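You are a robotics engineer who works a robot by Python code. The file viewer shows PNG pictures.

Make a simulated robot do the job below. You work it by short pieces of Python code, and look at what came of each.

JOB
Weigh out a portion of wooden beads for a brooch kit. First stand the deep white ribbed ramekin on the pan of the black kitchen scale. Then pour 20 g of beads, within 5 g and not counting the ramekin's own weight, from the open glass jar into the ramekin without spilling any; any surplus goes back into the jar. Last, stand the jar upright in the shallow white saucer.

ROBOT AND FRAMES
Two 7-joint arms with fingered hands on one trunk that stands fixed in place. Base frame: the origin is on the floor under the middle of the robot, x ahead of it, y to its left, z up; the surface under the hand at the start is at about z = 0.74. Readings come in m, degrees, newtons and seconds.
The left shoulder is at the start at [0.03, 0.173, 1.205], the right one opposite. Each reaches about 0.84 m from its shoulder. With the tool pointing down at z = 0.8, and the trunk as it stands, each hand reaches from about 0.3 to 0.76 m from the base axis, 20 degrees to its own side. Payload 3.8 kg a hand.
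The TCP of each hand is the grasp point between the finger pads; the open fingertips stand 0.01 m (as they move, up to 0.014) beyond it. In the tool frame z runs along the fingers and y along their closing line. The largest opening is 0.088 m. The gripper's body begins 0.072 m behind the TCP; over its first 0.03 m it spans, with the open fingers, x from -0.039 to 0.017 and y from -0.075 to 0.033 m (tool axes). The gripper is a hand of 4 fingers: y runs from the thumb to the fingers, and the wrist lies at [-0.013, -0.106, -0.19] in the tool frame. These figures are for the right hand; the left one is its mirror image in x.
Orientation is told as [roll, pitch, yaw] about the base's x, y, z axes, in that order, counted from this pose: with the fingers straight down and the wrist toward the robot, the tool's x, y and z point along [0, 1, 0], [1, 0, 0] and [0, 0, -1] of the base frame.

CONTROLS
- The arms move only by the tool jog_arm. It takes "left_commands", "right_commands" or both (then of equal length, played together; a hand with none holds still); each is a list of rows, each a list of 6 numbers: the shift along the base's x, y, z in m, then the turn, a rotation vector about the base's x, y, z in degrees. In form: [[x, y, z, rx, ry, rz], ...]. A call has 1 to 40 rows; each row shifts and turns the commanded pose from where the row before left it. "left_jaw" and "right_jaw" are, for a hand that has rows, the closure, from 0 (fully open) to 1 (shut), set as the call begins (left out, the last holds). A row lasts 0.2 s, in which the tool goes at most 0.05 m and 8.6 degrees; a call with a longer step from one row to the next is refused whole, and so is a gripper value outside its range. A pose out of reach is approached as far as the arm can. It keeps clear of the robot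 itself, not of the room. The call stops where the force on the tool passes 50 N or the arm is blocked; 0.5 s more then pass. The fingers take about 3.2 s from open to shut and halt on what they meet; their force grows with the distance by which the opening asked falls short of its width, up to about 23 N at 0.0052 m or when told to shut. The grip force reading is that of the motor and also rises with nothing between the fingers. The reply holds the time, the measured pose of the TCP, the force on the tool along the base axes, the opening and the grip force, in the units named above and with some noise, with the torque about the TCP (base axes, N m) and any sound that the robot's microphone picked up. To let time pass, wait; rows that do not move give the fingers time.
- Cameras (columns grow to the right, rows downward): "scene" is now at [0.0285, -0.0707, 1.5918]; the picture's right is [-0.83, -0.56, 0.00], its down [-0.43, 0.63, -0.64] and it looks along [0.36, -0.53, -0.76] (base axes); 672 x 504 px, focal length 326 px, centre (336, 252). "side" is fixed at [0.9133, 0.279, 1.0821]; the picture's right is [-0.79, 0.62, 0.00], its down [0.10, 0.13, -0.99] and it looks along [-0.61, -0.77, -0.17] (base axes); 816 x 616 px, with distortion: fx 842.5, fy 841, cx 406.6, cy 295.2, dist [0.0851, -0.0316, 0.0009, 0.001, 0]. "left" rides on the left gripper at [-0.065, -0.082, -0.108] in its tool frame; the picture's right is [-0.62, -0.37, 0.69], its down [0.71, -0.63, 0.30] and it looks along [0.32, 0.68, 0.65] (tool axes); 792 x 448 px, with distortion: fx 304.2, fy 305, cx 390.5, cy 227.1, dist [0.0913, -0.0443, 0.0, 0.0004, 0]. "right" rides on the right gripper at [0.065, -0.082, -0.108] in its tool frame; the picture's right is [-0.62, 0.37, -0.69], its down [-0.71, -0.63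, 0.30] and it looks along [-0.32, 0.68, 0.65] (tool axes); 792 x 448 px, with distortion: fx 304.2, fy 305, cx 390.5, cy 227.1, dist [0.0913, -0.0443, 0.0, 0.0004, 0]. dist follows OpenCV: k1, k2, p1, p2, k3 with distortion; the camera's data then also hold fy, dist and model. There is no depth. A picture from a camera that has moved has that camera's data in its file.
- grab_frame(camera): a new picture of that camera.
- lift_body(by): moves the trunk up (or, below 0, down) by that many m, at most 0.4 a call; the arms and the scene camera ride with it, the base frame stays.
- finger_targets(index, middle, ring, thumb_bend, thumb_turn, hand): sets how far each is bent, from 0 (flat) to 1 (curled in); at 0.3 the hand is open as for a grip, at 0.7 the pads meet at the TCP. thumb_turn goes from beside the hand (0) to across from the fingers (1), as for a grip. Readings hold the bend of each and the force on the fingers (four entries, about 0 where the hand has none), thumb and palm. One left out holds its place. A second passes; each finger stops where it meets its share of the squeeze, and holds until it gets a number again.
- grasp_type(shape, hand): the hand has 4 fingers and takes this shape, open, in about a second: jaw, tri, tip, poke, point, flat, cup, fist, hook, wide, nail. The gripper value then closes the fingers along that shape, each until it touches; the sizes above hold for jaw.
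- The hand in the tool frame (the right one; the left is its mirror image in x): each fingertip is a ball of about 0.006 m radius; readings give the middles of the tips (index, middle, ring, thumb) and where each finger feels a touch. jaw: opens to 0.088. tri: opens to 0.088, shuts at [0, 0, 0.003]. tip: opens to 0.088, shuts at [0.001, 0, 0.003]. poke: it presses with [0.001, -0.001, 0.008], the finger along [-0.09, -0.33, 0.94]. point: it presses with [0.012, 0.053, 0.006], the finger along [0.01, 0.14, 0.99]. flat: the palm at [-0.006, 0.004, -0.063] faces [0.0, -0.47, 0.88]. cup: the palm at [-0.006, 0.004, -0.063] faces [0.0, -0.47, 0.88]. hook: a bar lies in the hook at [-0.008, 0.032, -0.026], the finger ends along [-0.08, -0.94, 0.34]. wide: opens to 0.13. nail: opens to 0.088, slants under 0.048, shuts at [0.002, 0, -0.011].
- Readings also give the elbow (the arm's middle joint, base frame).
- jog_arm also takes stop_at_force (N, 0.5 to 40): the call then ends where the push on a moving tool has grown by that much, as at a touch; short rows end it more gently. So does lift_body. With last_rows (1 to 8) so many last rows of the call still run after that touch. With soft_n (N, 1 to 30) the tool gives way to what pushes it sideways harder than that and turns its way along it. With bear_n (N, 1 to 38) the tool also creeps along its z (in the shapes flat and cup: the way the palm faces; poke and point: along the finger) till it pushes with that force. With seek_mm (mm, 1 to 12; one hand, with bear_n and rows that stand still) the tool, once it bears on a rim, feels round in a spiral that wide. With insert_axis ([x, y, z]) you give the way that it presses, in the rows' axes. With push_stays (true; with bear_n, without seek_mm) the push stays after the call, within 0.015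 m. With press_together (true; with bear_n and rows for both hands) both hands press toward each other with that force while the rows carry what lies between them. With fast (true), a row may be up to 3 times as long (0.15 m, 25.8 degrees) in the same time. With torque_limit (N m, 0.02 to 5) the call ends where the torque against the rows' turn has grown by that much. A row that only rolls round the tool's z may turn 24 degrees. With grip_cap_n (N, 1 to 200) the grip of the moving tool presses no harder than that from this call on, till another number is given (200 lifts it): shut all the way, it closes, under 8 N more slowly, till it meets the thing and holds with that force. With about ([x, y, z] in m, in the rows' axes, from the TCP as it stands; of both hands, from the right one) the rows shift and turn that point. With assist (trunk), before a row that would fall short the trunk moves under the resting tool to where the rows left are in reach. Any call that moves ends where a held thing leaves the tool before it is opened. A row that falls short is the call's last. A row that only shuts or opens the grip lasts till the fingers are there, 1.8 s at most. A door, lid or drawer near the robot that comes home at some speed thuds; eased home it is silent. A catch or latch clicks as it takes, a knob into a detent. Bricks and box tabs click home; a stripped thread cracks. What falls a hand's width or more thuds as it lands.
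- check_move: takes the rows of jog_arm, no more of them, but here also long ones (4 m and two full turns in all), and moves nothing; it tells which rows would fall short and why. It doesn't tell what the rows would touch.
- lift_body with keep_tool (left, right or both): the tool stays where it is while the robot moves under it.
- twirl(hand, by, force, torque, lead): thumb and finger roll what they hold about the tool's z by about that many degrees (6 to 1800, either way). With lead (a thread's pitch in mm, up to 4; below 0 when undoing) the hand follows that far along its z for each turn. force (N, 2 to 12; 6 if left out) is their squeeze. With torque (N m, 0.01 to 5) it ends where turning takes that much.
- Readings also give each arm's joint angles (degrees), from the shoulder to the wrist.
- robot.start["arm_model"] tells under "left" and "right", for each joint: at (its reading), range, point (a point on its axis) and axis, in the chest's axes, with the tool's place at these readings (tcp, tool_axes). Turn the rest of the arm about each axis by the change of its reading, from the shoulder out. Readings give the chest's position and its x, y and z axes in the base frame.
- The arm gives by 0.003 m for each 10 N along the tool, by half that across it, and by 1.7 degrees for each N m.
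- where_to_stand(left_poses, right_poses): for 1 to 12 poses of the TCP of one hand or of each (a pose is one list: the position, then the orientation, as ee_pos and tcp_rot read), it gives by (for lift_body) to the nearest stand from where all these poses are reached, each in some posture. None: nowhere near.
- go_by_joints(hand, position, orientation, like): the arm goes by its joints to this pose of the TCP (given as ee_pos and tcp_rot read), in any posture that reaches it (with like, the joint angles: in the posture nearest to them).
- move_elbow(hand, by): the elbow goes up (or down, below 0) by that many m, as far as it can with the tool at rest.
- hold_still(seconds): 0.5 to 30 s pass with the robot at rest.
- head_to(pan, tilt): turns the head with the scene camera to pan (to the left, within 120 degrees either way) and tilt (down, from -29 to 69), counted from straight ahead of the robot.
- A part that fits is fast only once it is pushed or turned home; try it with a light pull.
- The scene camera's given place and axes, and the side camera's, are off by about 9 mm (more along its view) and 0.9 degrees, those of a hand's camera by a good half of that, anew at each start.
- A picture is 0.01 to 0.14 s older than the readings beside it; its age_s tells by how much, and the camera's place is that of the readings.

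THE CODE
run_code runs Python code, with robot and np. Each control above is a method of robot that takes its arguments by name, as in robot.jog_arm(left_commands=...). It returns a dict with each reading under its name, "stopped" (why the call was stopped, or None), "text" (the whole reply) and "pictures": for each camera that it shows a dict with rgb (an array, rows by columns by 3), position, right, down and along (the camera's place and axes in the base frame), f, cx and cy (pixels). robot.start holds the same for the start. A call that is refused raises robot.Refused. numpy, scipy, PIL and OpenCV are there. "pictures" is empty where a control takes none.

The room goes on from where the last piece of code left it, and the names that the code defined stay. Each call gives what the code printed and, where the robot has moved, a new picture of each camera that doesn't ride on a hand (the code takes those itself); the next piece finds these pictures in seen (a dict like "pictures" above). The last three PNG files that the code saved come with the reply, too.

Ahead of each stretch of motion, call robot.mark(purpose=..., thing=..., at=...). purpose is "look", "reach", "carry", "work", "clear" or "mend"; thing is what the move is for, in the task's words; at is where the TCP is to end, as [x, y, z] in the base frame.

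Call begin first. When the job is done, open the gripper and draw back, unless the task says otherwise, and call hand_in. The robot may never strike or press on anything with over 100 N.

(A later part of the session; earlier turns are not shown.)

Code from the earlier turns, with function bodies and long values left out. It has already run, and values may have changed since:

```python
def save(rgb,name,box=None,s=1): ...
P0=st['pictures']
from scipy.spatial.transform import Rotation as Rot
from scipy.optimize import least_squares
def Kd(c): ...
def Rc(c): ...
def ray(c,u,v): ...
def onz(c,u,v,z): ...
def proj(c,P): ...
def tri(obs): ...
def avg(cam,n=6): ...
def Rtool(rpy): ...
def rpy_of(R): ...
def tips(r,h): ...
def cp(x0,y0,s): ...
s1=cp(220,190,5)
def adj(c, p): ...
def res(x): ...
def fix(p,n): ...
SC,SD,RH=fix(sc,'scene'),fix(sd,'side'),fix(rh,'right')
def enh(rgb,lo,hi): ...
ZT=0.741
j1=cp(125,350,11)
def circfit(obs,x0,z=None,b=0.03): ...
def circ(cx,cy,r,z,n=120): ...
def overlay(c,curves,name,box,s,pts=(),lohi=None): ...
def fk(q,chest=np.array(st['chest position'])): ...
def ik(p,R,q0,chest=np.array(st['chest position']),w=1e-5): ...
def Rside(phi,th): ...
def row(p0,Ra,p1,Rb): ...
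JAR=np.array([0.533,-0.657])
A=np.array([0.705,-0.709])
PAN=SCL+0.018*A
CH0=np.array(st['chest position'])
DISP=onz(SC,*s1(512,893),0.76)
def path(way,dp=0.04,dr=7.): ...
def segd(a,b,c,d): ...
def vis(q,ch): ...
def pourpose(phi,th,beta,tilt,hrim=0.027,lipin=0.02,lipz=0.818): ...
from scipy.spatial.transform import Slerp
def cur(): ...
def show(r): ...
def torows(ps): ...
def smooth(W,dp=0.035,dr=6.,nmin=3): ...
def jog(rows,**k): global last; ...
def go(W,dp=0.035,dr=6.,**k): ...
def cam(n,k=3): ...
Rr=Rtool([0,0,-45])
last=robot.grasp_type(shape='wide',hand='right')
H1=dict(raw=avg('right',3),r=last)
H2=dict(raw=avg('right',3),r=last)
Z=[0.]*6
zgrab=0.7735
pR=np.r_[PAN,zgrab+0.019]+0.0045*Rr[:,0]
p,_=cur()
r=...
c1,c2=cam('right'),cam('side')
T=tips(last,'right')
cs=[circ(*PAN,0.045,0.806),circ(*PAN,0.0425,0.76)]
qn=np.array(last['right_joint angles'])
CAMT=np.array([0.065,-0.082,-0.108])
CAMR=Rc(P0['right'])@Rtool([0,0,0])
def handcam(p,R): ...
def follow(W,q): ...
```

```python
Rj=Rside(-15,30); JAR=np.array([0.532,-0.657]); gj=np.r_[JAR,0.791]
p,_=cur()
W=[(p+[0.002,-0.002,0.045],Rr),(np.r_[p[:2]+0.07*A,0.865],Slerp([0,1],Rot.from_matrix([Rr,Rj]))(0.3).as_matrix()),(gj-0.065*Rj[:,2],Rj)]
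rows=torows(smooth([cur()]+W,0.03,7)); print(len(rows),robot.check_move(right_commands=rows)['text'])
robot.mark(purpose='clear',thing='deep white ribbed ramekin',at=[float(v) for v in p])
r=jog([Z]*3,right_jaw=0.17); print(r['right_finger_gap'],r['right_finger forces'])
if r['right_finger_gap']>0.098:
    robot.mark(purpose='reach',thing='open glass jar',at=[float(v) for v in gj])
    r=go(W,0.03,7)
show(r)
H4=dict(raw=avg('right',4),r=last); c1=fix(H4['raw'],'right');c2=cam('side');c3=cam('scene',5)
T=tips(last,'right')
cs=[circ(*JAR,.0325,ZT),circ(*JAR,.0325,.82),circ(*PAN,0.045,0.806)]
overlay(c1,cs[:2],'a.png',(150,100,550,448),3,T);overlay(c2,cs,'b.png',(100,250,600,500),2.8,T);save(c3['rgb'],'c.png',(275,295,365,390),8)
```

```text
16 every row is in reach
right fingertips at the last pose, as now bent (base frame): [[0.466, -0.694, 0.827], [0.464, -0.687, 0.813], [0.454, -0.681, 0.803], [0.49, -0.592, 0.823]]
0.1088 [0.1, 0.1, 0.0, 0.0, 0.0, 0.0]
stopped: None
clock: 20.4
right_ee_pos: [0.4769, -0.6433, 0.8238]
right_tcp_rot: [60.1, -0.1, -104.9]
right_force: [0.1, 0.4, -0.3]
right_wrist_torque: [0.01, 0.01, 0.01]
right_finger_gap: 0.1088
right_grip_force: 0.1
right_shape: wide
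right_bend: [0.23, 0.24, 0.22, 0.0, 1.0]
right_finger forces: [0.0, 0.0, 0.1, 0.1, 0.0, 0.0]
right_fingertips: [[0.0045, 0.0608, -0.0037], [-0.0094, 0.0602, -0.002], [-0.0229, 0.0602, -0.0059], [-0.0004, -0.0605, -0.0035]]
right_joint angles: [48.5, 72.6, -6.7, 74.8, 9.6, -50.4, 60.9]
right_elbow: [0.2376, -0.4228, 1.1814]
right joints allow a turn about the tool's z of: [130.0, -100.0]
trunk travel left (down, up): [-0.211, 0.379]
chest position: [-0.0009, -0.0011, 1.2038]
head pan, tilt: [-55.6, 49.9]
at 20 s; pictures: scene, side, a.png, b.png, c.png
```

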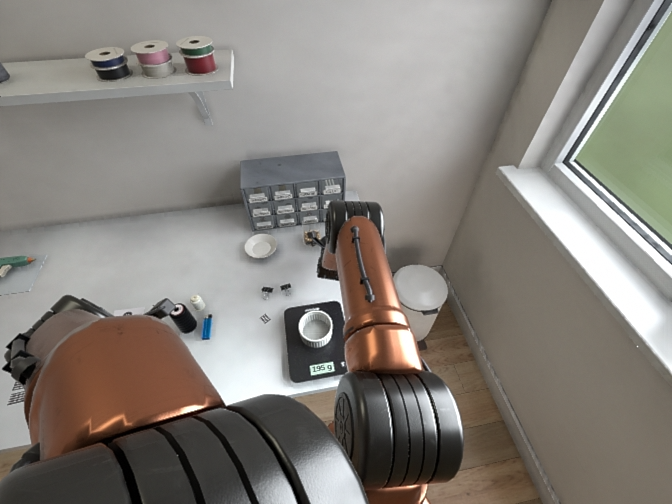

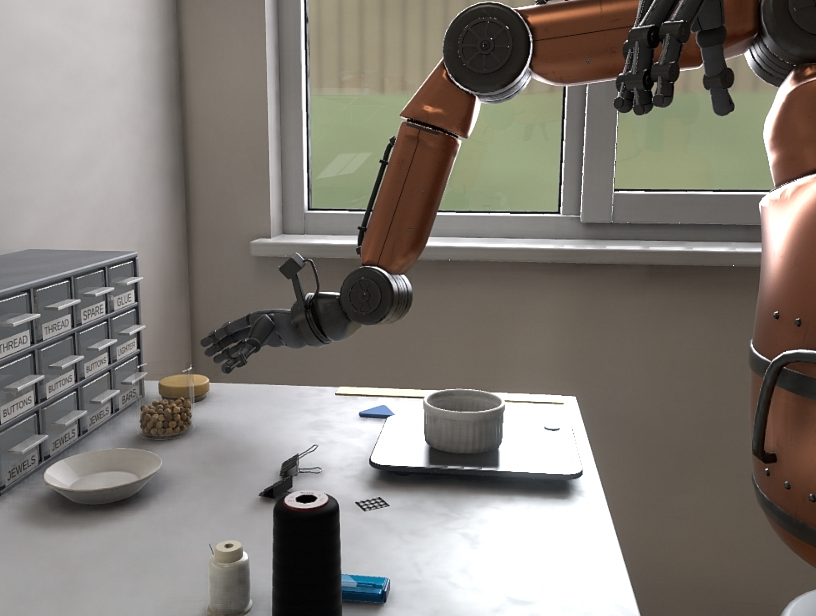

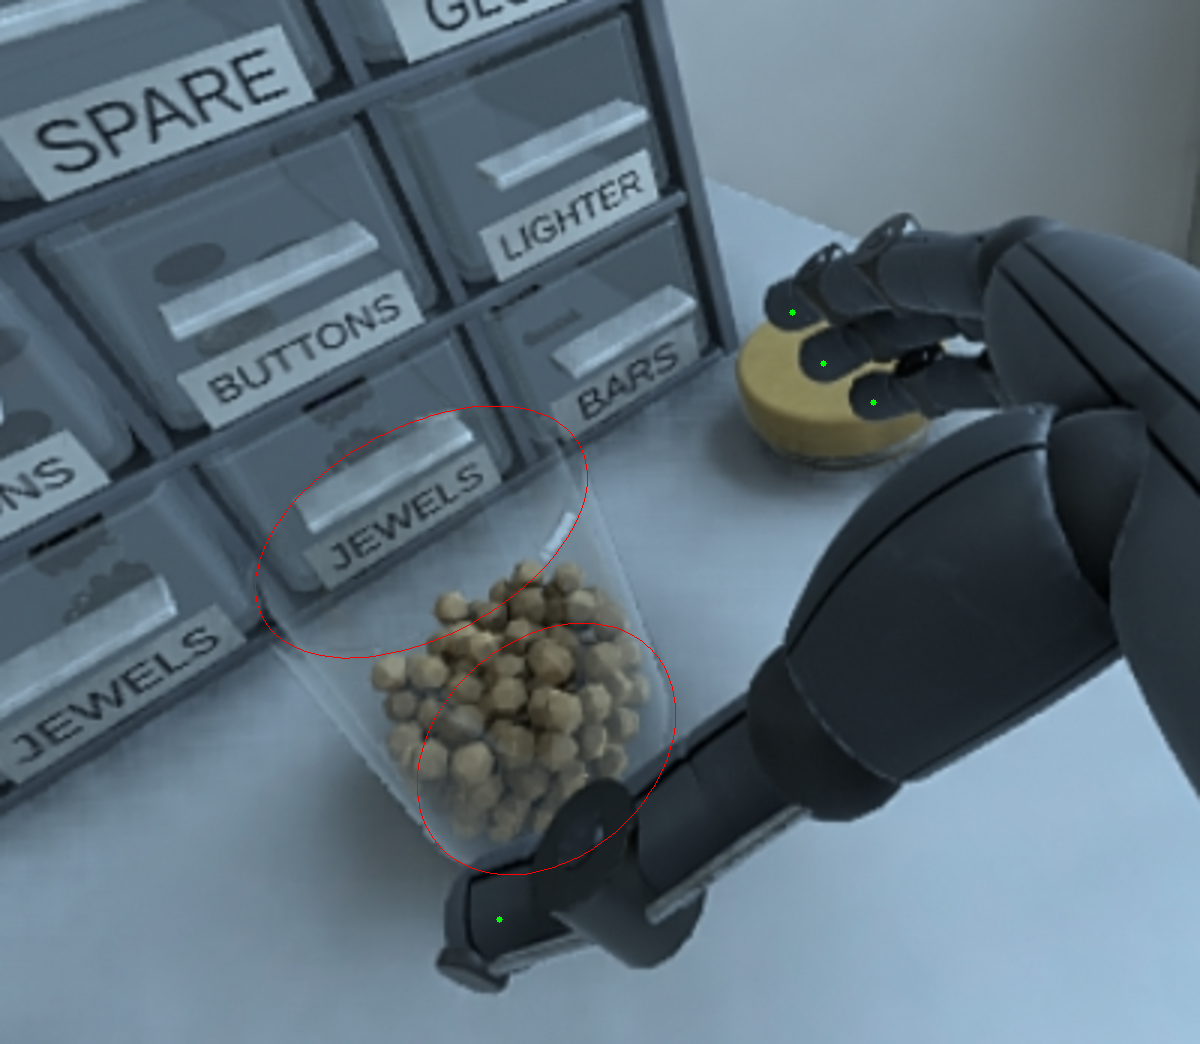

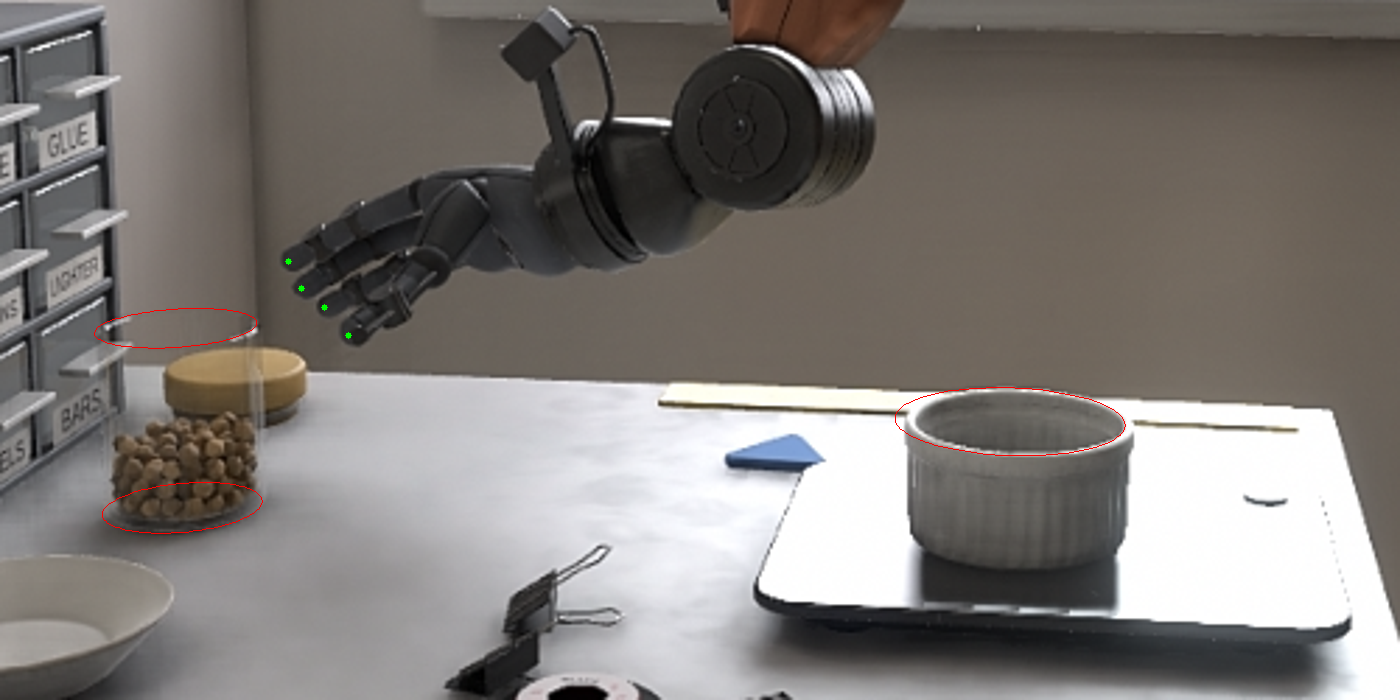

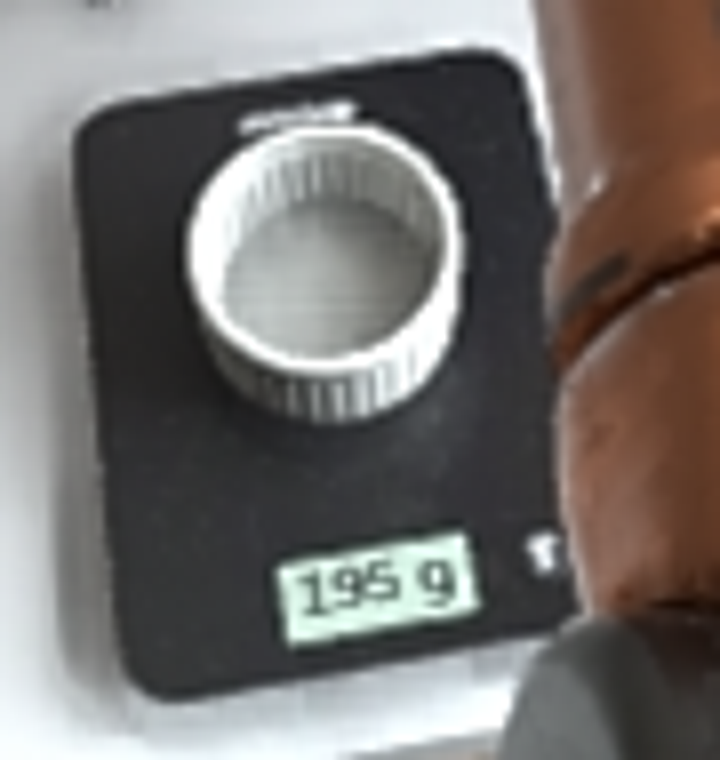

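```python
h4=cp(150,100,3);h2=cp(100,50,2.6)
obs=[(fix(H4['raw'],'right'),[h4(275,645),h4(420,832),h4(590,500),h4(660,675)]),(fix(H2['raw'],'right'),[h2(705,148),h2(850,40),h2(830,320),h2(1000,222)]),(fix(H1['raw'],'right'),[h2(612,230),h2(740,123),h2(725,380),h2(830,320)]),(SD,[j1(128,700),j1(765,600)])]
def f(p):
    o=[]
    for c,pts in obs:
        for uv in pts:
            d=ray(c,*uv)[:2];d/=np.linalg.norm(d);v=p[:2]-c['position'][:2];o.append(abs(d[0]*v[1]-d[1]*v[0])-p[2])
    return np.array(o)*1000
s=least_squares(f,[*JAR,.032]);print(s.x,np.round(s.fun,1))
s4=cp(275,295,8);d4=cp(100,250,2.8)
print(circfit([(c3,[s4(186,252),s4(464,245),s4(325,124),s4(325,375)]),(c2,[d4(905,420),d4(1134,425),d4(1010,388),d4(1025,459)])],[*PAN,.044,.806]))
save(enh(H4['raw']['rgb'],50,150),'a.png',(215,215,395,400),6)
save(enh(H2['raw']['rgb'],50,150),'b.png',(350,20,530,200),6)
```

```text
[ 0.5319 -0.6534  0.0318] [-1.3 -0.9  0.2  0.5  1.5 -2.1 -0.4 -0.9  1.4  0.6  0.1 -0.4  0.6  1.3]
(array([ 0.306 , -0.3767,  0.0452,  0.8052]), array([-0.3, -0.3,  0.1, -0.4,  0.2,  0.4, -0.6, -0.3]))
at 20 s; pictures: a.png, b.png
```

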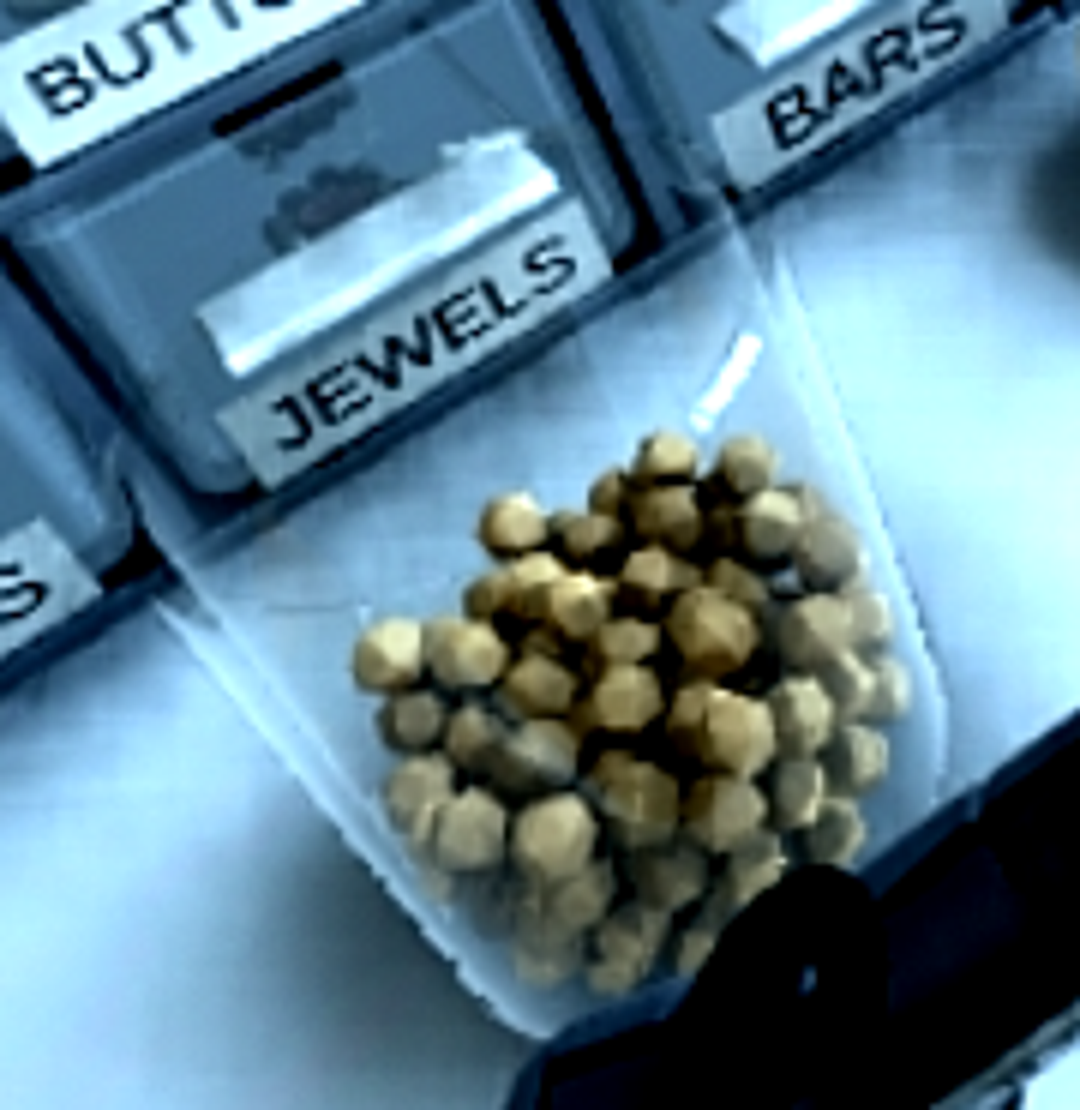

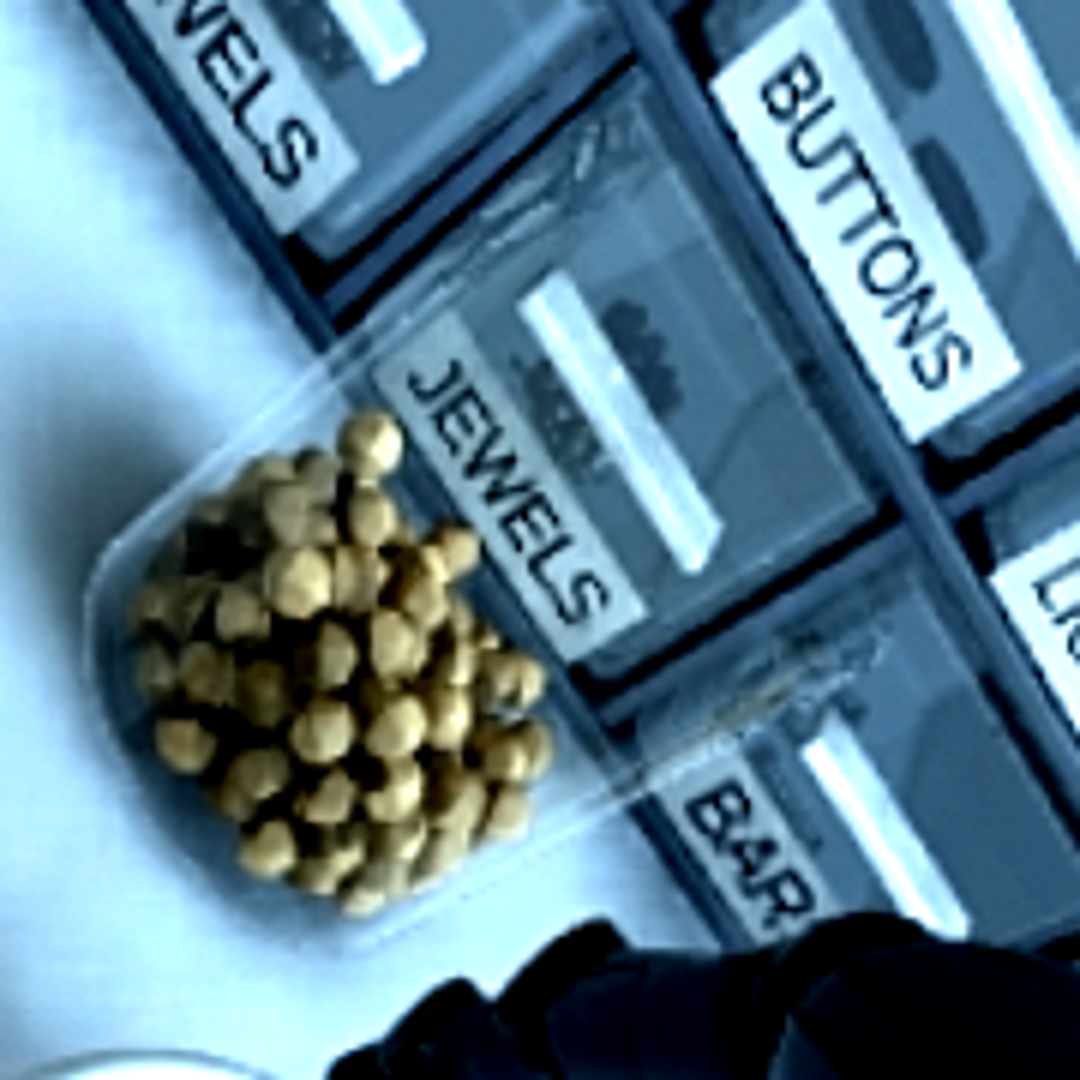

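```python
JAR=np.array([0.532,-0.6543]); RJ=0.0318; RAM2=np.array([0.306,-0.3767]); ZR=0.8055
hj=np.array([np.cos(np.radians(-15)),np.sin(np.radians(-15)),0])
gj=np.r_[JAR,0.7915]+0.001*hj
r=go([(gj,Rj)],dp=0.016,right_jaw=0.36); show(r)
H5=dict(raw=avg('right',4),r=last); c1=fix(H5['raw'],'right');c2=cam('side')
T=tips(last,'right');print(T, np.linalg.norm(T[:,:2]-JAR,axis=1),(T[:,:2]-JAR)@hj[:2])
cs=[circ(*JAR,RJ,ZT),circ(*JAR,RJ,.82),circ(*JAR,RJ,.79)]
overlay(c1,cs,'a.png',(230,130,550,420),3.5,T);overlay(c2,cs,'b.png',(120,320,280,450),7,T)
```

```text
stopped: None
clock: 22.3
right_ee_pos: [0.5334, -0.6545, 0.792]
right_tcp_rot: [60.1, 0.0, -104.8]
right_force: [-0.8, 0.2, 0.6]
right_wrist_torque: [0.01, 0.05, -0.03]
right_finger_gap: 0.0818
right_grip_force: 0.0
right_shape: wide
right_bend: [0.33, 0.33, 0.32, 0.32, 0.97]
right_finger forces: [0.1, 0.0, 0.0, 0.0, 0.0, 0.0]
right_fingertips: [[0.0053, 0.0478, 0.0018], [-0.0094, 0.0462, 0.0029], [-0.0229, 0.0478, 0.0001], [0.0001, -0.0475, 0.002]]
right_joint angles: [46.8, 85.8, -6.3, 48.9, 17.4, -38.2, 53.5]
right_elbow: [0.2504, -0.3968, 1.1112]
right joints allow a turn about the tool's z of: [30.0, -40.0]
trunk travel left (down, up): [-0.211, 0.379]
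chest position: [-0.0009, -0.0011, 1.2038]
head pan, tilt: [-55.6, 49.9]
[[ 0.5253 -0.7018  0.7957]
 [ 0.5195 -0.6986  0.7824]
 [ 0.5102 -0.6978  0.7721]
 [ 0.5473 -0.609   0.7911]] [0.048  0.046  0.0487 0.0478] [ 0.0058 -0.0006 -0.0098  0.003 ]
at 22 s; pictures: scene, side, a.png, b.png
```

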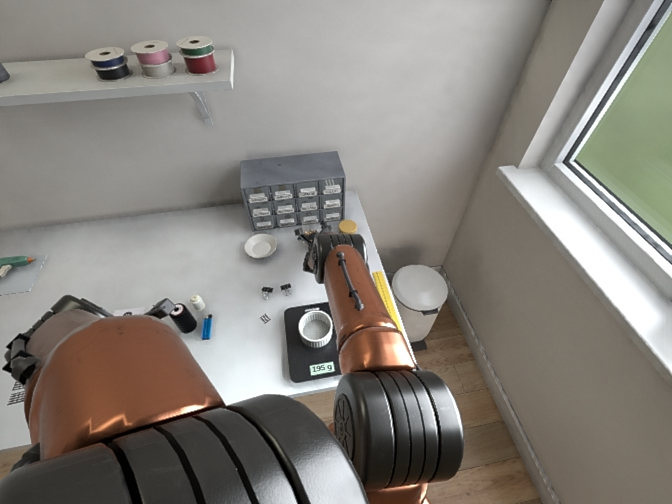

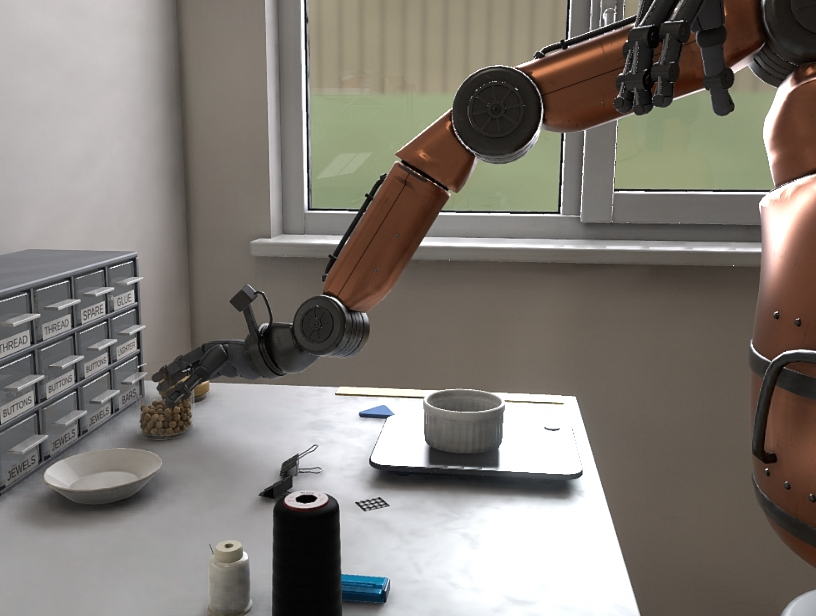

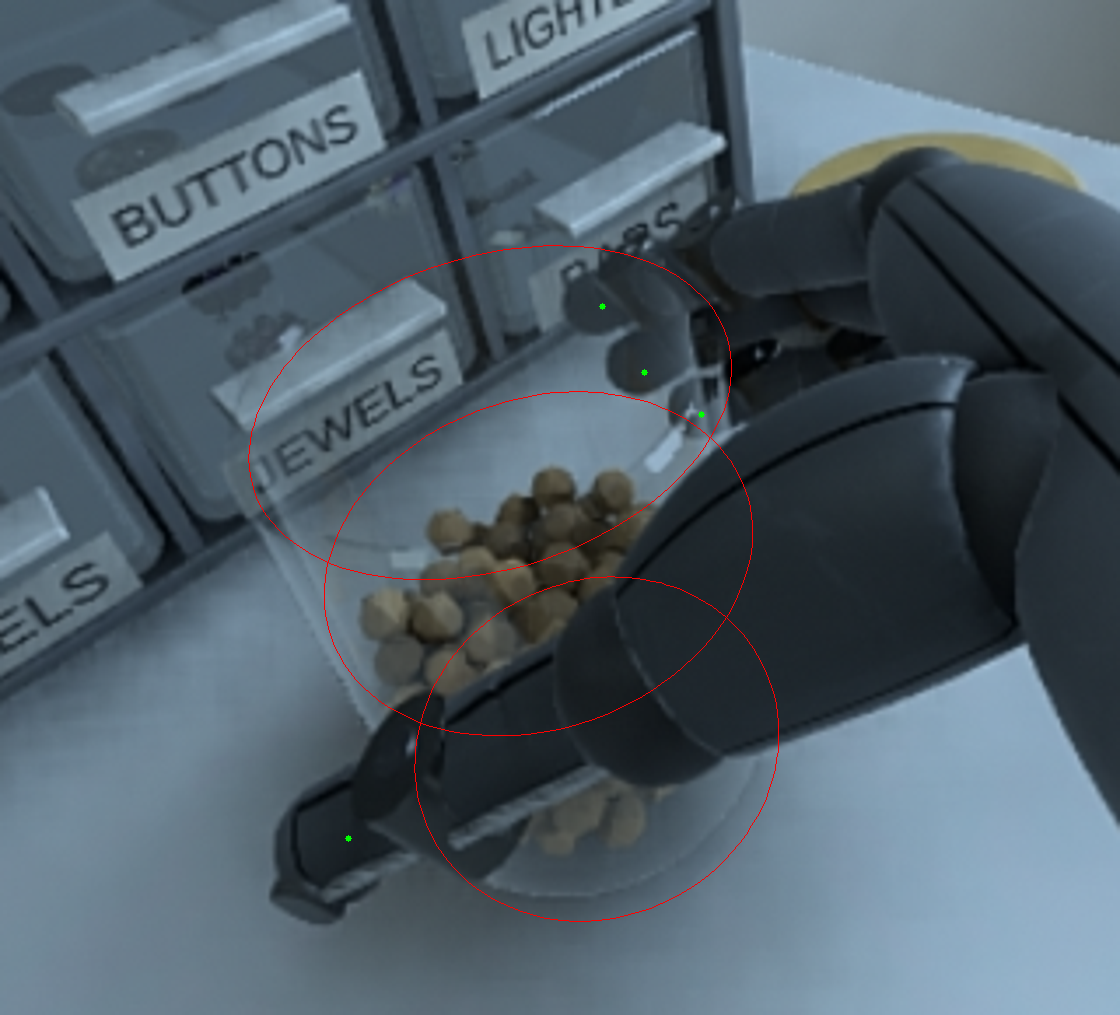

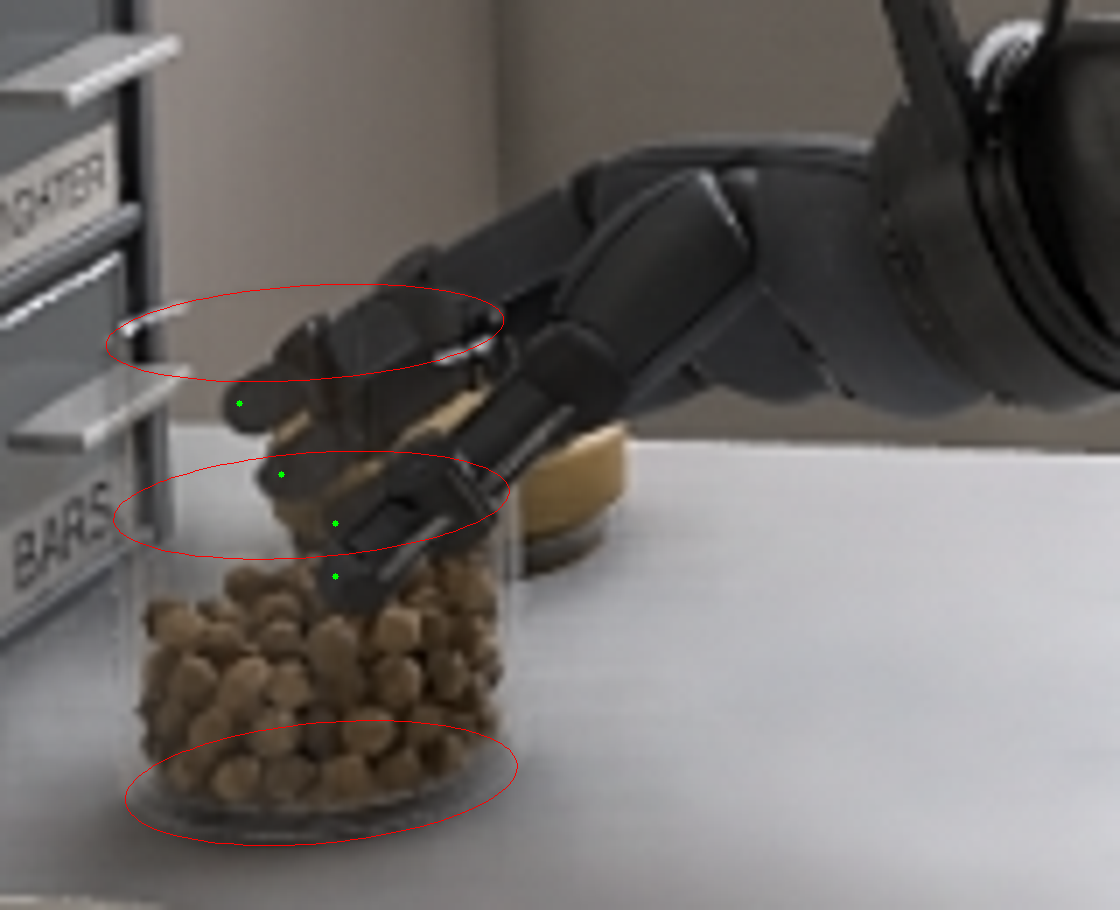

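```python
r=jog([[float(0.0025*hj[0]),float(0.0025*hj[1]),-0.001,0,0,0]]+[Z]*6,right_jaw=1.0,grip_cap_n=16); show(r)
H6=dict(raw=avg('right',4),r=last); c1=fix(H6['raw'],'right');c2=cam('side')
T=tips(last,'right');print(T, np.linalg.norm(T[:,:2]-JAR,axis=1),(T[:,:2]-JAR)@hj[:2])
overlay(c1,cs,'a.png',(230,130,550,420),3.5,T);overlay(c2,cs,'b.png',(120,320,280,450),7,T)
```

```text
stopped: None
clock: 23.9
right_ee_pos: [0.5366, -0.6551, 0.7902]
right_tcp_rot: [60.1, -0.1, -104.8]
right_force: [0.8, 0.6, -0.6]
right_mean force: [0.2, -0.24, 0.09]
right_wrist_torque: [-0.03, 0.05, 0.04]
right_finger_gap: 0.0605
right_grip_force: 15.9
right_shape: wide
right_bend: [0.44, 0.42, 0.44, 0.42, 0.99]
right_finger forces: [7.8, 5.0, 2.4, 0.0, 14.7, 0.0]
right_fingertips: [[0.0053, 0.0338, 0.0023], [-0.0091, 0.0365, 0.0034], [-0.0234, 0.0345, 0.0003], [0.0014, -0.0367, 0.0028]]
right_touch: [[0.0044, 0.0309, 0.0022], [-0.0097, 0.0328, 0.0031], [-0.0227, 0.0312, 0.0008], [-0.0002, -0.033, -0.0023]]
right_joint angles: [46.7, 86.5, -6.3, 47.3, 18.0, -37.4, 52.8]
right_elbow: [0.2491, -0.393, 1.1059]
right joints allow a turn about the tool's z of: [30.0, -40.0]
trunk travel left (down, up): [-0.211, 0.379]
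chest position: [-0.0007, -0.0012, 1.2038]
head pan, tilt: [-55.6, 49.9]
[[ 0.5324 -0.689   0.7937]
 [ 0.5257 -0.69    0.7807]
 [ 0.5168 -0.6856  0.7698]
 [ 0.549  -0.6204  0.79  ]] [0.0347 0.0362 0.0348 0.0379] [ 0.0094  0.0032 -0.0066  0.0076]
at 24 s; pictures: scene, side, a.png, b.png
```

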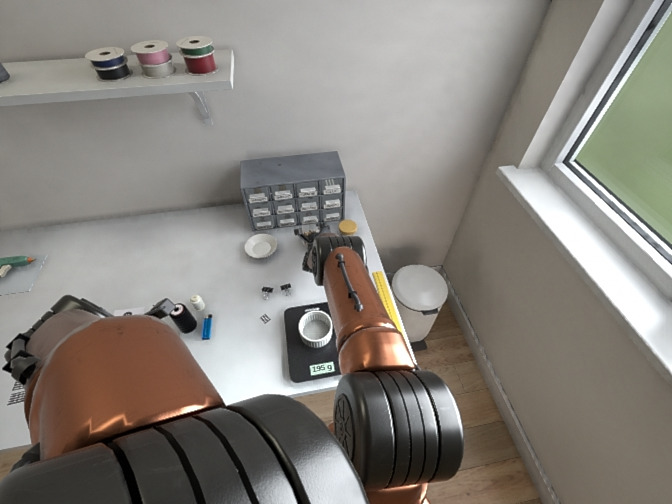

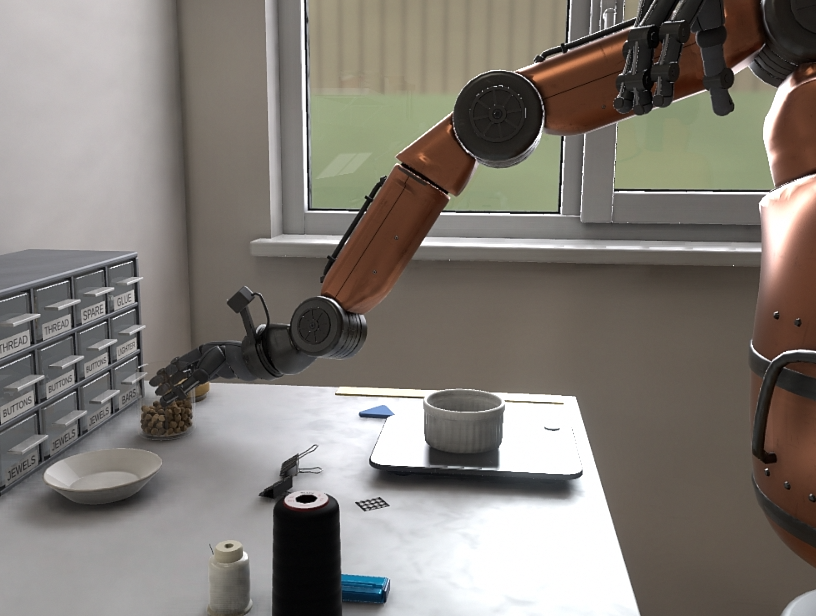

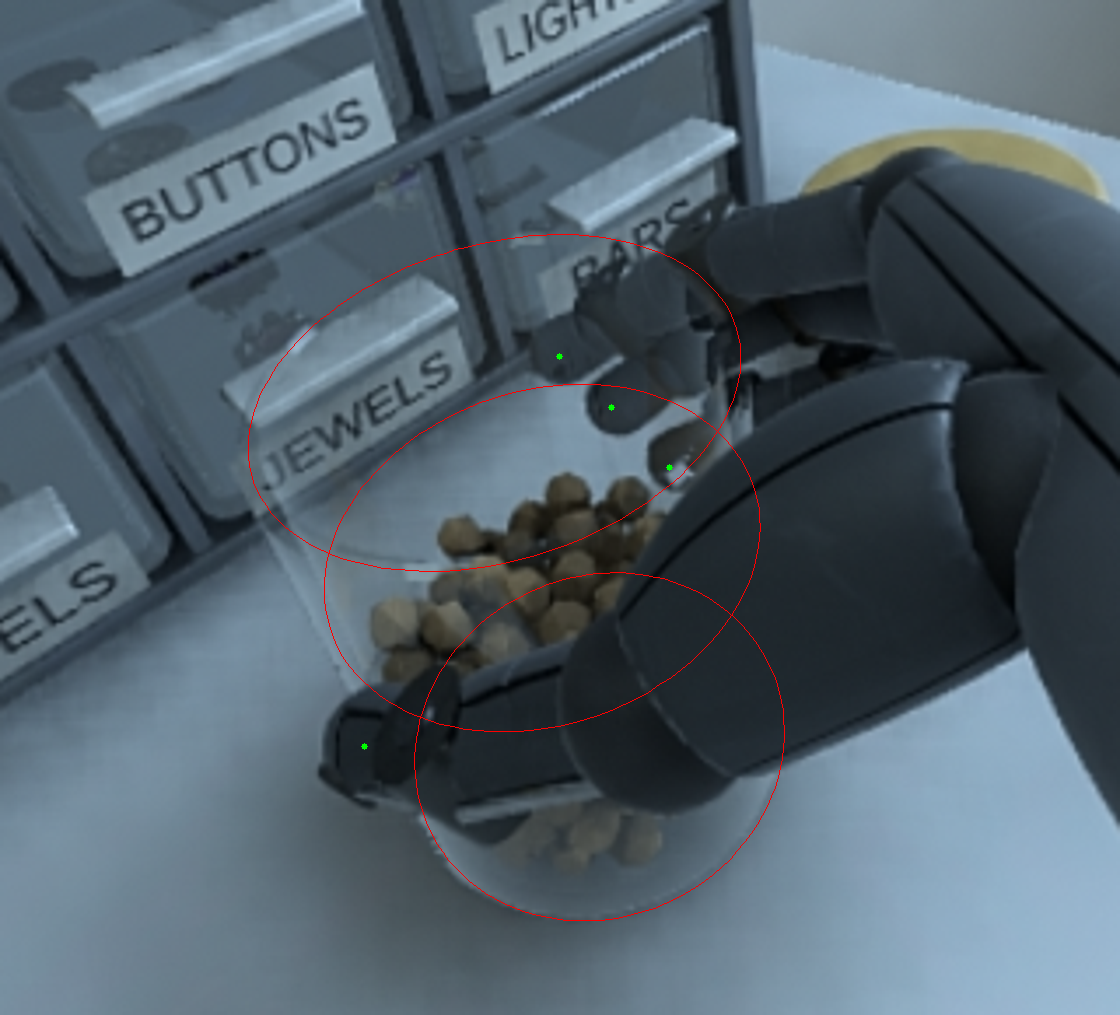

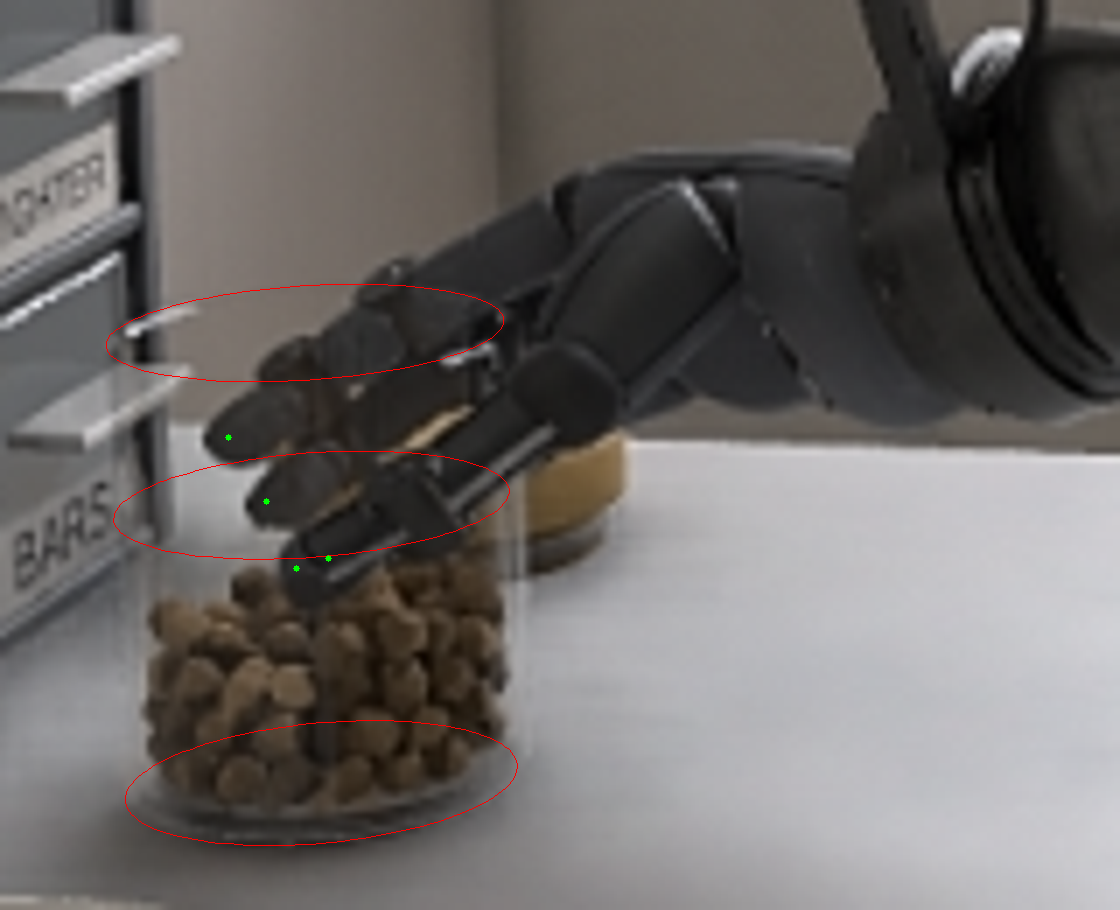

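```python
pg,Rg=cur()
JARg=JAR+np.array([-0.0005,0.0005])
U_t=Rj.T@np.array([0,0,1.]); B_t=Rj.T@(np.r_[JARg,ZT]-np.array([0.536,-0.655,0.7905])); HJ=0.0785
print(U_t,B_t)
def pourpose(phi,beta,tilt,lipin=0.02,clear=0.005,extra=0):
    psi=np.radians(phi+beta); d=np.array([np.cos(psi),np.sin(psi),0]); ax=np.cross([0,0,1],d)
    T=Rot.from_rotvec(ax*np.radians(tilt)).as_matrix(); Ru=Rside(phi,30)
    lip_t=B_t+U_t*HJ+Ru.T@d*RJ
    t=np.radians(tilt)
    dz=min(HJ*np.cos(t),(lipin+0.004)/max(np.tan(t),1e-3)) if tilt<90 else 0
    lip=np.r_[RAM2,ZR+dz+clear/max(np.sin(t),.5)+extra]-d*(0.041-lipin)
    R=T@Ru
    return lip-R@lip_t,R
DC=np.array([onz(SC,*s1(*u),0.76) for u in [(448,878),(568,858),(576,907),(455,929)]])
qj=np.array(last['right_joint angles'])
for phi,beta in [(-30,0),(-20,0),(-10,0),(0,0),(-20,10),(-10,-10),(0,-10)]:
    W=[(pg,Rg),(pg+[-.04,.04,.07],Rj)]+[pourpose(phi,beta,50,extra=0.03)]+[pourpose(phi,beta,t) for t in(60,75,90,105)]
    q,e=follow(W[:2],qj)
    for i in range(1,len(W)-1):
        q,e=follow(W[i:i+2],q); uv=proj(handcam(*W[i+1]),DC)
        print(phi,beta,i,np.round(q),round(e,4),np.round(vis(q,CH0).min(),3),np.round(uv.min(0)),np.round(uv.max(0)),fk(q)[2][5])
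```

```text
[ 0.866  0.    -0.5  ] [-0.0452  0.      0.0207]
-30 0 1 [ 23.  51.  -1. 138.  73. -59.  34.] 0.0 -0.01 [270. 342.] [361. 452.] [ 0.2672 -0.2319  1.049 ]
-30 0 2 [ 26.  55.  -1. 129.  83. -55.  17.] 0.0 -0.009 [268. 325.] [363. 443.] [ 0.2964 -0.2488  1.0239]
-30 0 3 [ 30.  55.   4. 119. 102. -59. -12.] 0.0 -0.005 [241. 311.] [334. 424.] [ 0.3425 -0.2754  1.0224]
-30 0 4 [ 34.  59.   9. 106. 115. -70. -35.] 0.0 -0.003 [215. 296.] [305. 405.] [ 0.3885 -0.302   1.0083]
-30 0 5 [ 36.  65.  10.  92. 123. -84. -53.] 0.0 -0.004 [181. 277.] [271. 381.] [ 0.4312 -0.3266  0.9875]
-20 0 1 [ 22.  51.  -6. 141.  60. -59.  35.] 0.0 -0.01 [241. 362.] [347. 476.] [ 0.2426 -0.2408  1.049 ]
-20 0 2 [ 23.  55.  -6. 133.  72. -54.  19.] 0.0 -0.012 [236. 347.] [348. 470.] [ 0.2743 -0.2524  1.0239]
-20 0 3 [ 25.  55.  -2. 123.  94. -55. -12.] 0.0 -0.009 [209. 332.] [317. 451.] [ 0.3244 -0.2706  1.0224]
-20 0 4 [ 29.  58.   3. 110. 110. -65. -37.] 0.0 -0.008 [183. 316.] [287. 432.] [ 0.3742 -0.2888  1.0083]
-20 0 5 [ 31.  64.   5.  96. 119. -79. -55.] 0.0 -0.009 [148. 296.] [253. 407.] [ 0.4206 -0.3057  0.9875]
-10 0 1 [ 23.  51. -11. 144.  47. -61.  35.] 0.0 -0.009 [209. 383.] [327. 496.] [ 0.22   -0.2539  1.049 ]
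-10 0 2 [ 21.  55. -11. 136.  59. -53.  20.] 0.0 -0.013 [199. 368.] [327. 494.] [ 0.2532 -0.2598  1.0239]
-10 0 3 [ 22.  55.  -7. 126.  84. -52. -11.] 0.0 -0.012 [170. 352.] [295. 474.] [ 0.3056 -0.269   1.0224]
-10 0 4 [ 25.  58.  -2. 114. 103. -62. -37.] 0.0 -0.012 [144. 336.] [265. 456.] [ 0.3579 -0.2783  1.0083]
-10 0 5 [ 26.  64.   1. 101. 114. -75. -57.] 0.0 -0.014 [104. 315.] [233. 431.] [ 0.4065 -0.2868  0.9875]
0 0 1 [ 24.  51. -15. 146.  34. -62.  33.] 0.0 -0.006 [173. 402.] [300. 508.] [ 0.2    -0.2707  1.049 ]
0 0 2 [ 20.  56. -16. 138.  47. -54.  21.] 0.0 -0.013 [157. 389.] [298. 509.] [ 0.2337 -0.2707  1.0239]
0 0 3 [ 15.  56. -17. 129.  74. -46.  -8.] 0.0 -0.02 [122. 372.] [268. 491.] [ 0.287  -0.2707  1.0224]
0 0 4 [ 17.  58. -11. 118.  97. -55. -37.] 0.0 -0.02 [ 90. 355.] [242. 474.] [ 0.34   -0.2707  1.0083]
0 0 5 [ 18.  63.  -7. 106. 110. -68. -58.] 0.0 -0.022 [ 49. 334.] [209. 450.] [ 0.3894 -0.2708  0.9875]
-20 10 1 [ 21.  56.  -6. 141.  61. -68.  35.] 0.0 -0.014 [205. 403.] [330. 541.] [ 0.238  -0.2294  1.033 ]
-20 10 2 [ 22.  60.  -6. 132.  70. -64.  20.] 0.0 -0.016 [199. 385.] [331. 539.] [ 0.2683 -0.2348  1.0058]
-20 10 3 [ 23.  60.  -2. 123.  87. -65.  -6.] 0.0 -0.015 [165. 373.] [294. 525.] [ 0.3157 -0.2432  1.0022]
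-20 10 4 [ 24.  63.   0. 112. 101. -72. -29.] 0.0 -0.016 [134. 360.] [257. 510.] [ 0.3626 -0.2514  0.9874]
-20 10 5 [ 25.  68.   2. 100. 110. -83. -48.] 0.0 -0.019 [ 91. 343.] [217. 490.] [ 0.4059 -0.2591  0.9673]
-10 -10 1 [ 24.  47. -10. 144.  45. -52.  37.] 0.0 -0.005 [248. 348.] [350. 442.] [ 0.2226 -0.2659  1.0612]
-10 -10 2 [ 22.  51. -13. 136.  59. -42.  21.] 0.0 -0.01 [240. 334.] [350. 437.] [ 0.2565 -0.2783  1.0377]
-10 -10 3 [ 23.  51. -10. 125.  93. -40. -19.] 0.0 -0.008 [217. 316.] [323. 414.] [ 0.3101 -0.2978  1.0378]
-10 -10 4 [ 30.  54.  -1. 112. 114. -55. -47.] 0.0 -0.005 [196. 298.] [297. 391.] [ 0.3638 -0.3174  1.0242]
-10 -10 5 [ 32.  61.   3.  97. 125. -71. -65.] 0.0 -0.006 [168. 276.] [271. 364.] [ 0.414  -0.3357  1.0029]
0 -10 1 [ 26.  47. -15. 146.  32. -53.  35.] 0.0 -0.003 [218. 365.] [327. 453.] [ 0.2047 -0.2821  1.0612]
0 -10 2 [ 21.  52. -18. 137.  46. -42.  23.] 0.0 -0.01 [205. 352.] [326. 450.] [ 0.2401 -0.2884  1.0377]
0 -10 3 [ 14.  52. -20. 128.  84. -32. -16.] 0.0 -0.017 [182. 333.] [299. 428.] [ 0.2963 -0.2983  1.0378]
0 -10 4 [ 22.  54.  -9. 115. 110. -48. -50.] 0.0 -0.012 [157. 315.] [277. 407.] [ 0.3526 -0.3082  1.0242]
0 -10 5 [ 25.  60.  -5. 101. 123. -66. -69.] 0.0 -0.013 [125. 291.] [251. 380.] [ 0.4053 -0.3175  1.0029]
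at 24 s; pictures: none, as the robot has not moved
```

```python
PHI,BETA=-15,-3
def jarpts(p,R):
    u=R@U_t;b=p+R@B_t;e1=R[:,1];e2=np.cross(u,e1);th=np.linspace(0,2*np.pi,72)
    ring=RJ*(np.cos(th)[:,None]*e1+np.sin(th)[:,None]*e2)
    return [b+u*h+ring for h in np.linspace(0,HJ,30)]
def clearance(p,R):
    X=np.vstack(jarpts(p,R)); rr=np.linalg.norm(X[:,:2]-RAM2,axis=1)
    dr=np.maximum(np.maximum(rr-0.0452,0.041-rr),0); dz=np.maximum(X[:,2]-ZR,0)
    return round(np.hypot(dr,dz).min(),4),round(X[:,2].min(),3)
pp=lambda t,**k: pourpose(PHI,BETA,t,**k)
pe,Re=pp(50,extra=0.003)
W=[(pg+[-0.006,0.006,0.035],Rj),(pg+[-0.09,0.09,0.088],pp(8)[1]),(np.array([0.285,-0.405,0.888]),pp(38)[1]),(pe+[0.004,-0.004,0.026],pp(46)[1]),(pe,Re)]
ps=smooth([cur()]+W,0.024,5)
cl=[clearance(*x) for x in ps]; print(cl)
chk=robot.check_move(right_commands=torows(ps)+torows([(pe,Re)]+[pp(t) for t in(60,75,90,105,115)]))['text'];print(chk)
if chk.startswith('every row') and min(c[0] for c in cl)>0.005:
    robot.mark(purpose='carry',thing='open glass jar',at=[float(v) for v in pe])
    r=jog(torows(ps)); show(r)
    def look(n=2):
        global c1,c2
        c1,c2=cam('right',n),cam('side',n); J=jarpts(*cur())
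        cs=[J[0],J[-1],circ(*RAM2,.0452,ZR)]
        overlay(c1,cs,'a.png',(100,60,560,448),2.8);overlay(c2,cs,'b.png',(400,290,600,470),6)
    look()
```

```text
[(np.float64(0.2807), np.float64(0.741)), (np.float64(0.2797), np.float64(0.749)), (np.float64(0.276), np.float64(0.766)), (np.float64(0.2666), np.float64(0.783)), (np.float64(0.2491), np.float64(0.796)), (np.float64(0.2258), np.float64(0.807)), (np.float64(0.1999), np.float64(0.816)), (np.float64(0.1739), np.float64(0.822)), (np.float64(0.1499), np.float64(0.825)), (np.float64(0.1267), np.float64(0.826)), (np.float64(0.1039), np.float64(0.827)), (np.float64(0.0824), np.float64(0.828)), (np.float64(0.0634), np.float64(0.829)), (np.float64(0.0483), np.float64(0.83)), (np.float64(0.0373), np.float64(0.83)), (np.float64(0.0294), np.float64(0.831)), (np.float64(0.0263), np.float64(0.832)), (np.float64(0.0266), np.float64(0.832)), (np.float64(0.0252), np.float64(0.831)), (np.float64(0.0208), np.float64(0.821)), (np.float64(0.0212), np.float64(0.808)), (np.float64(0.0134), np.float64(0.793)), (np.float64(0.0072), np.float64(0.785))]
every row is in reach
right fingertips at the last pose, as now bent (base frame): [[0.26, -0.398, 0.84], [0.252, -0.396, 0.852], [0.247, -0.394, 0.865], [0.281, -0.33, 0.847]]
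stopped: None
clock: 28.9
right_ee_pos: [0.2478, -0.3573, 0.8374]
right_tcp_rot: [9.8, 2.0, -106.1]
right_force: [0.0, 0.2, -3.4]
right_wrist_torque: [-0.03, -0.01, -0.01]
right_finger_gap: 0.06
right_grip_force: 16.1
right_shape: wide
right_bend: [0.44, 0.42, 0.44, 0.43, 0.99]
right_finger forces: [7.4, 5.1, 2.8, 0.1, 15.0, 0.0]
right_fingertips: [[0.0055, 0.0341, 0.0043], [-0.0091, 0.0365, 0.0034], [-0.0234, 0.0345, 0.0003], [0.0002, -0.0357, 0.0025]]
right_touch: [[0.005, 0.0304, 0.0025], [-0.0103, 0.0332, 0.002], [-0.0215, 0.0308, 0.0007], [0.0, -0.0326, -0.0009]]
right_joint angles: [23.1, 55.9, -9.4, 139.9, 51.2, -58.0, 38.4]
right_elbow: [0.2896, -0.3359, 1.3073]
right joints allow a turn about the tool's z of: [280.0, -260.0]
trunk travel left (down, up): [-0.211, 0.379]
chest position: [-0.0008, -0.0012, 1.2038]
head pan, tilt: [-55.6, 49.9]
at 29 s; pictures: scene, side, a.png, b.png
```

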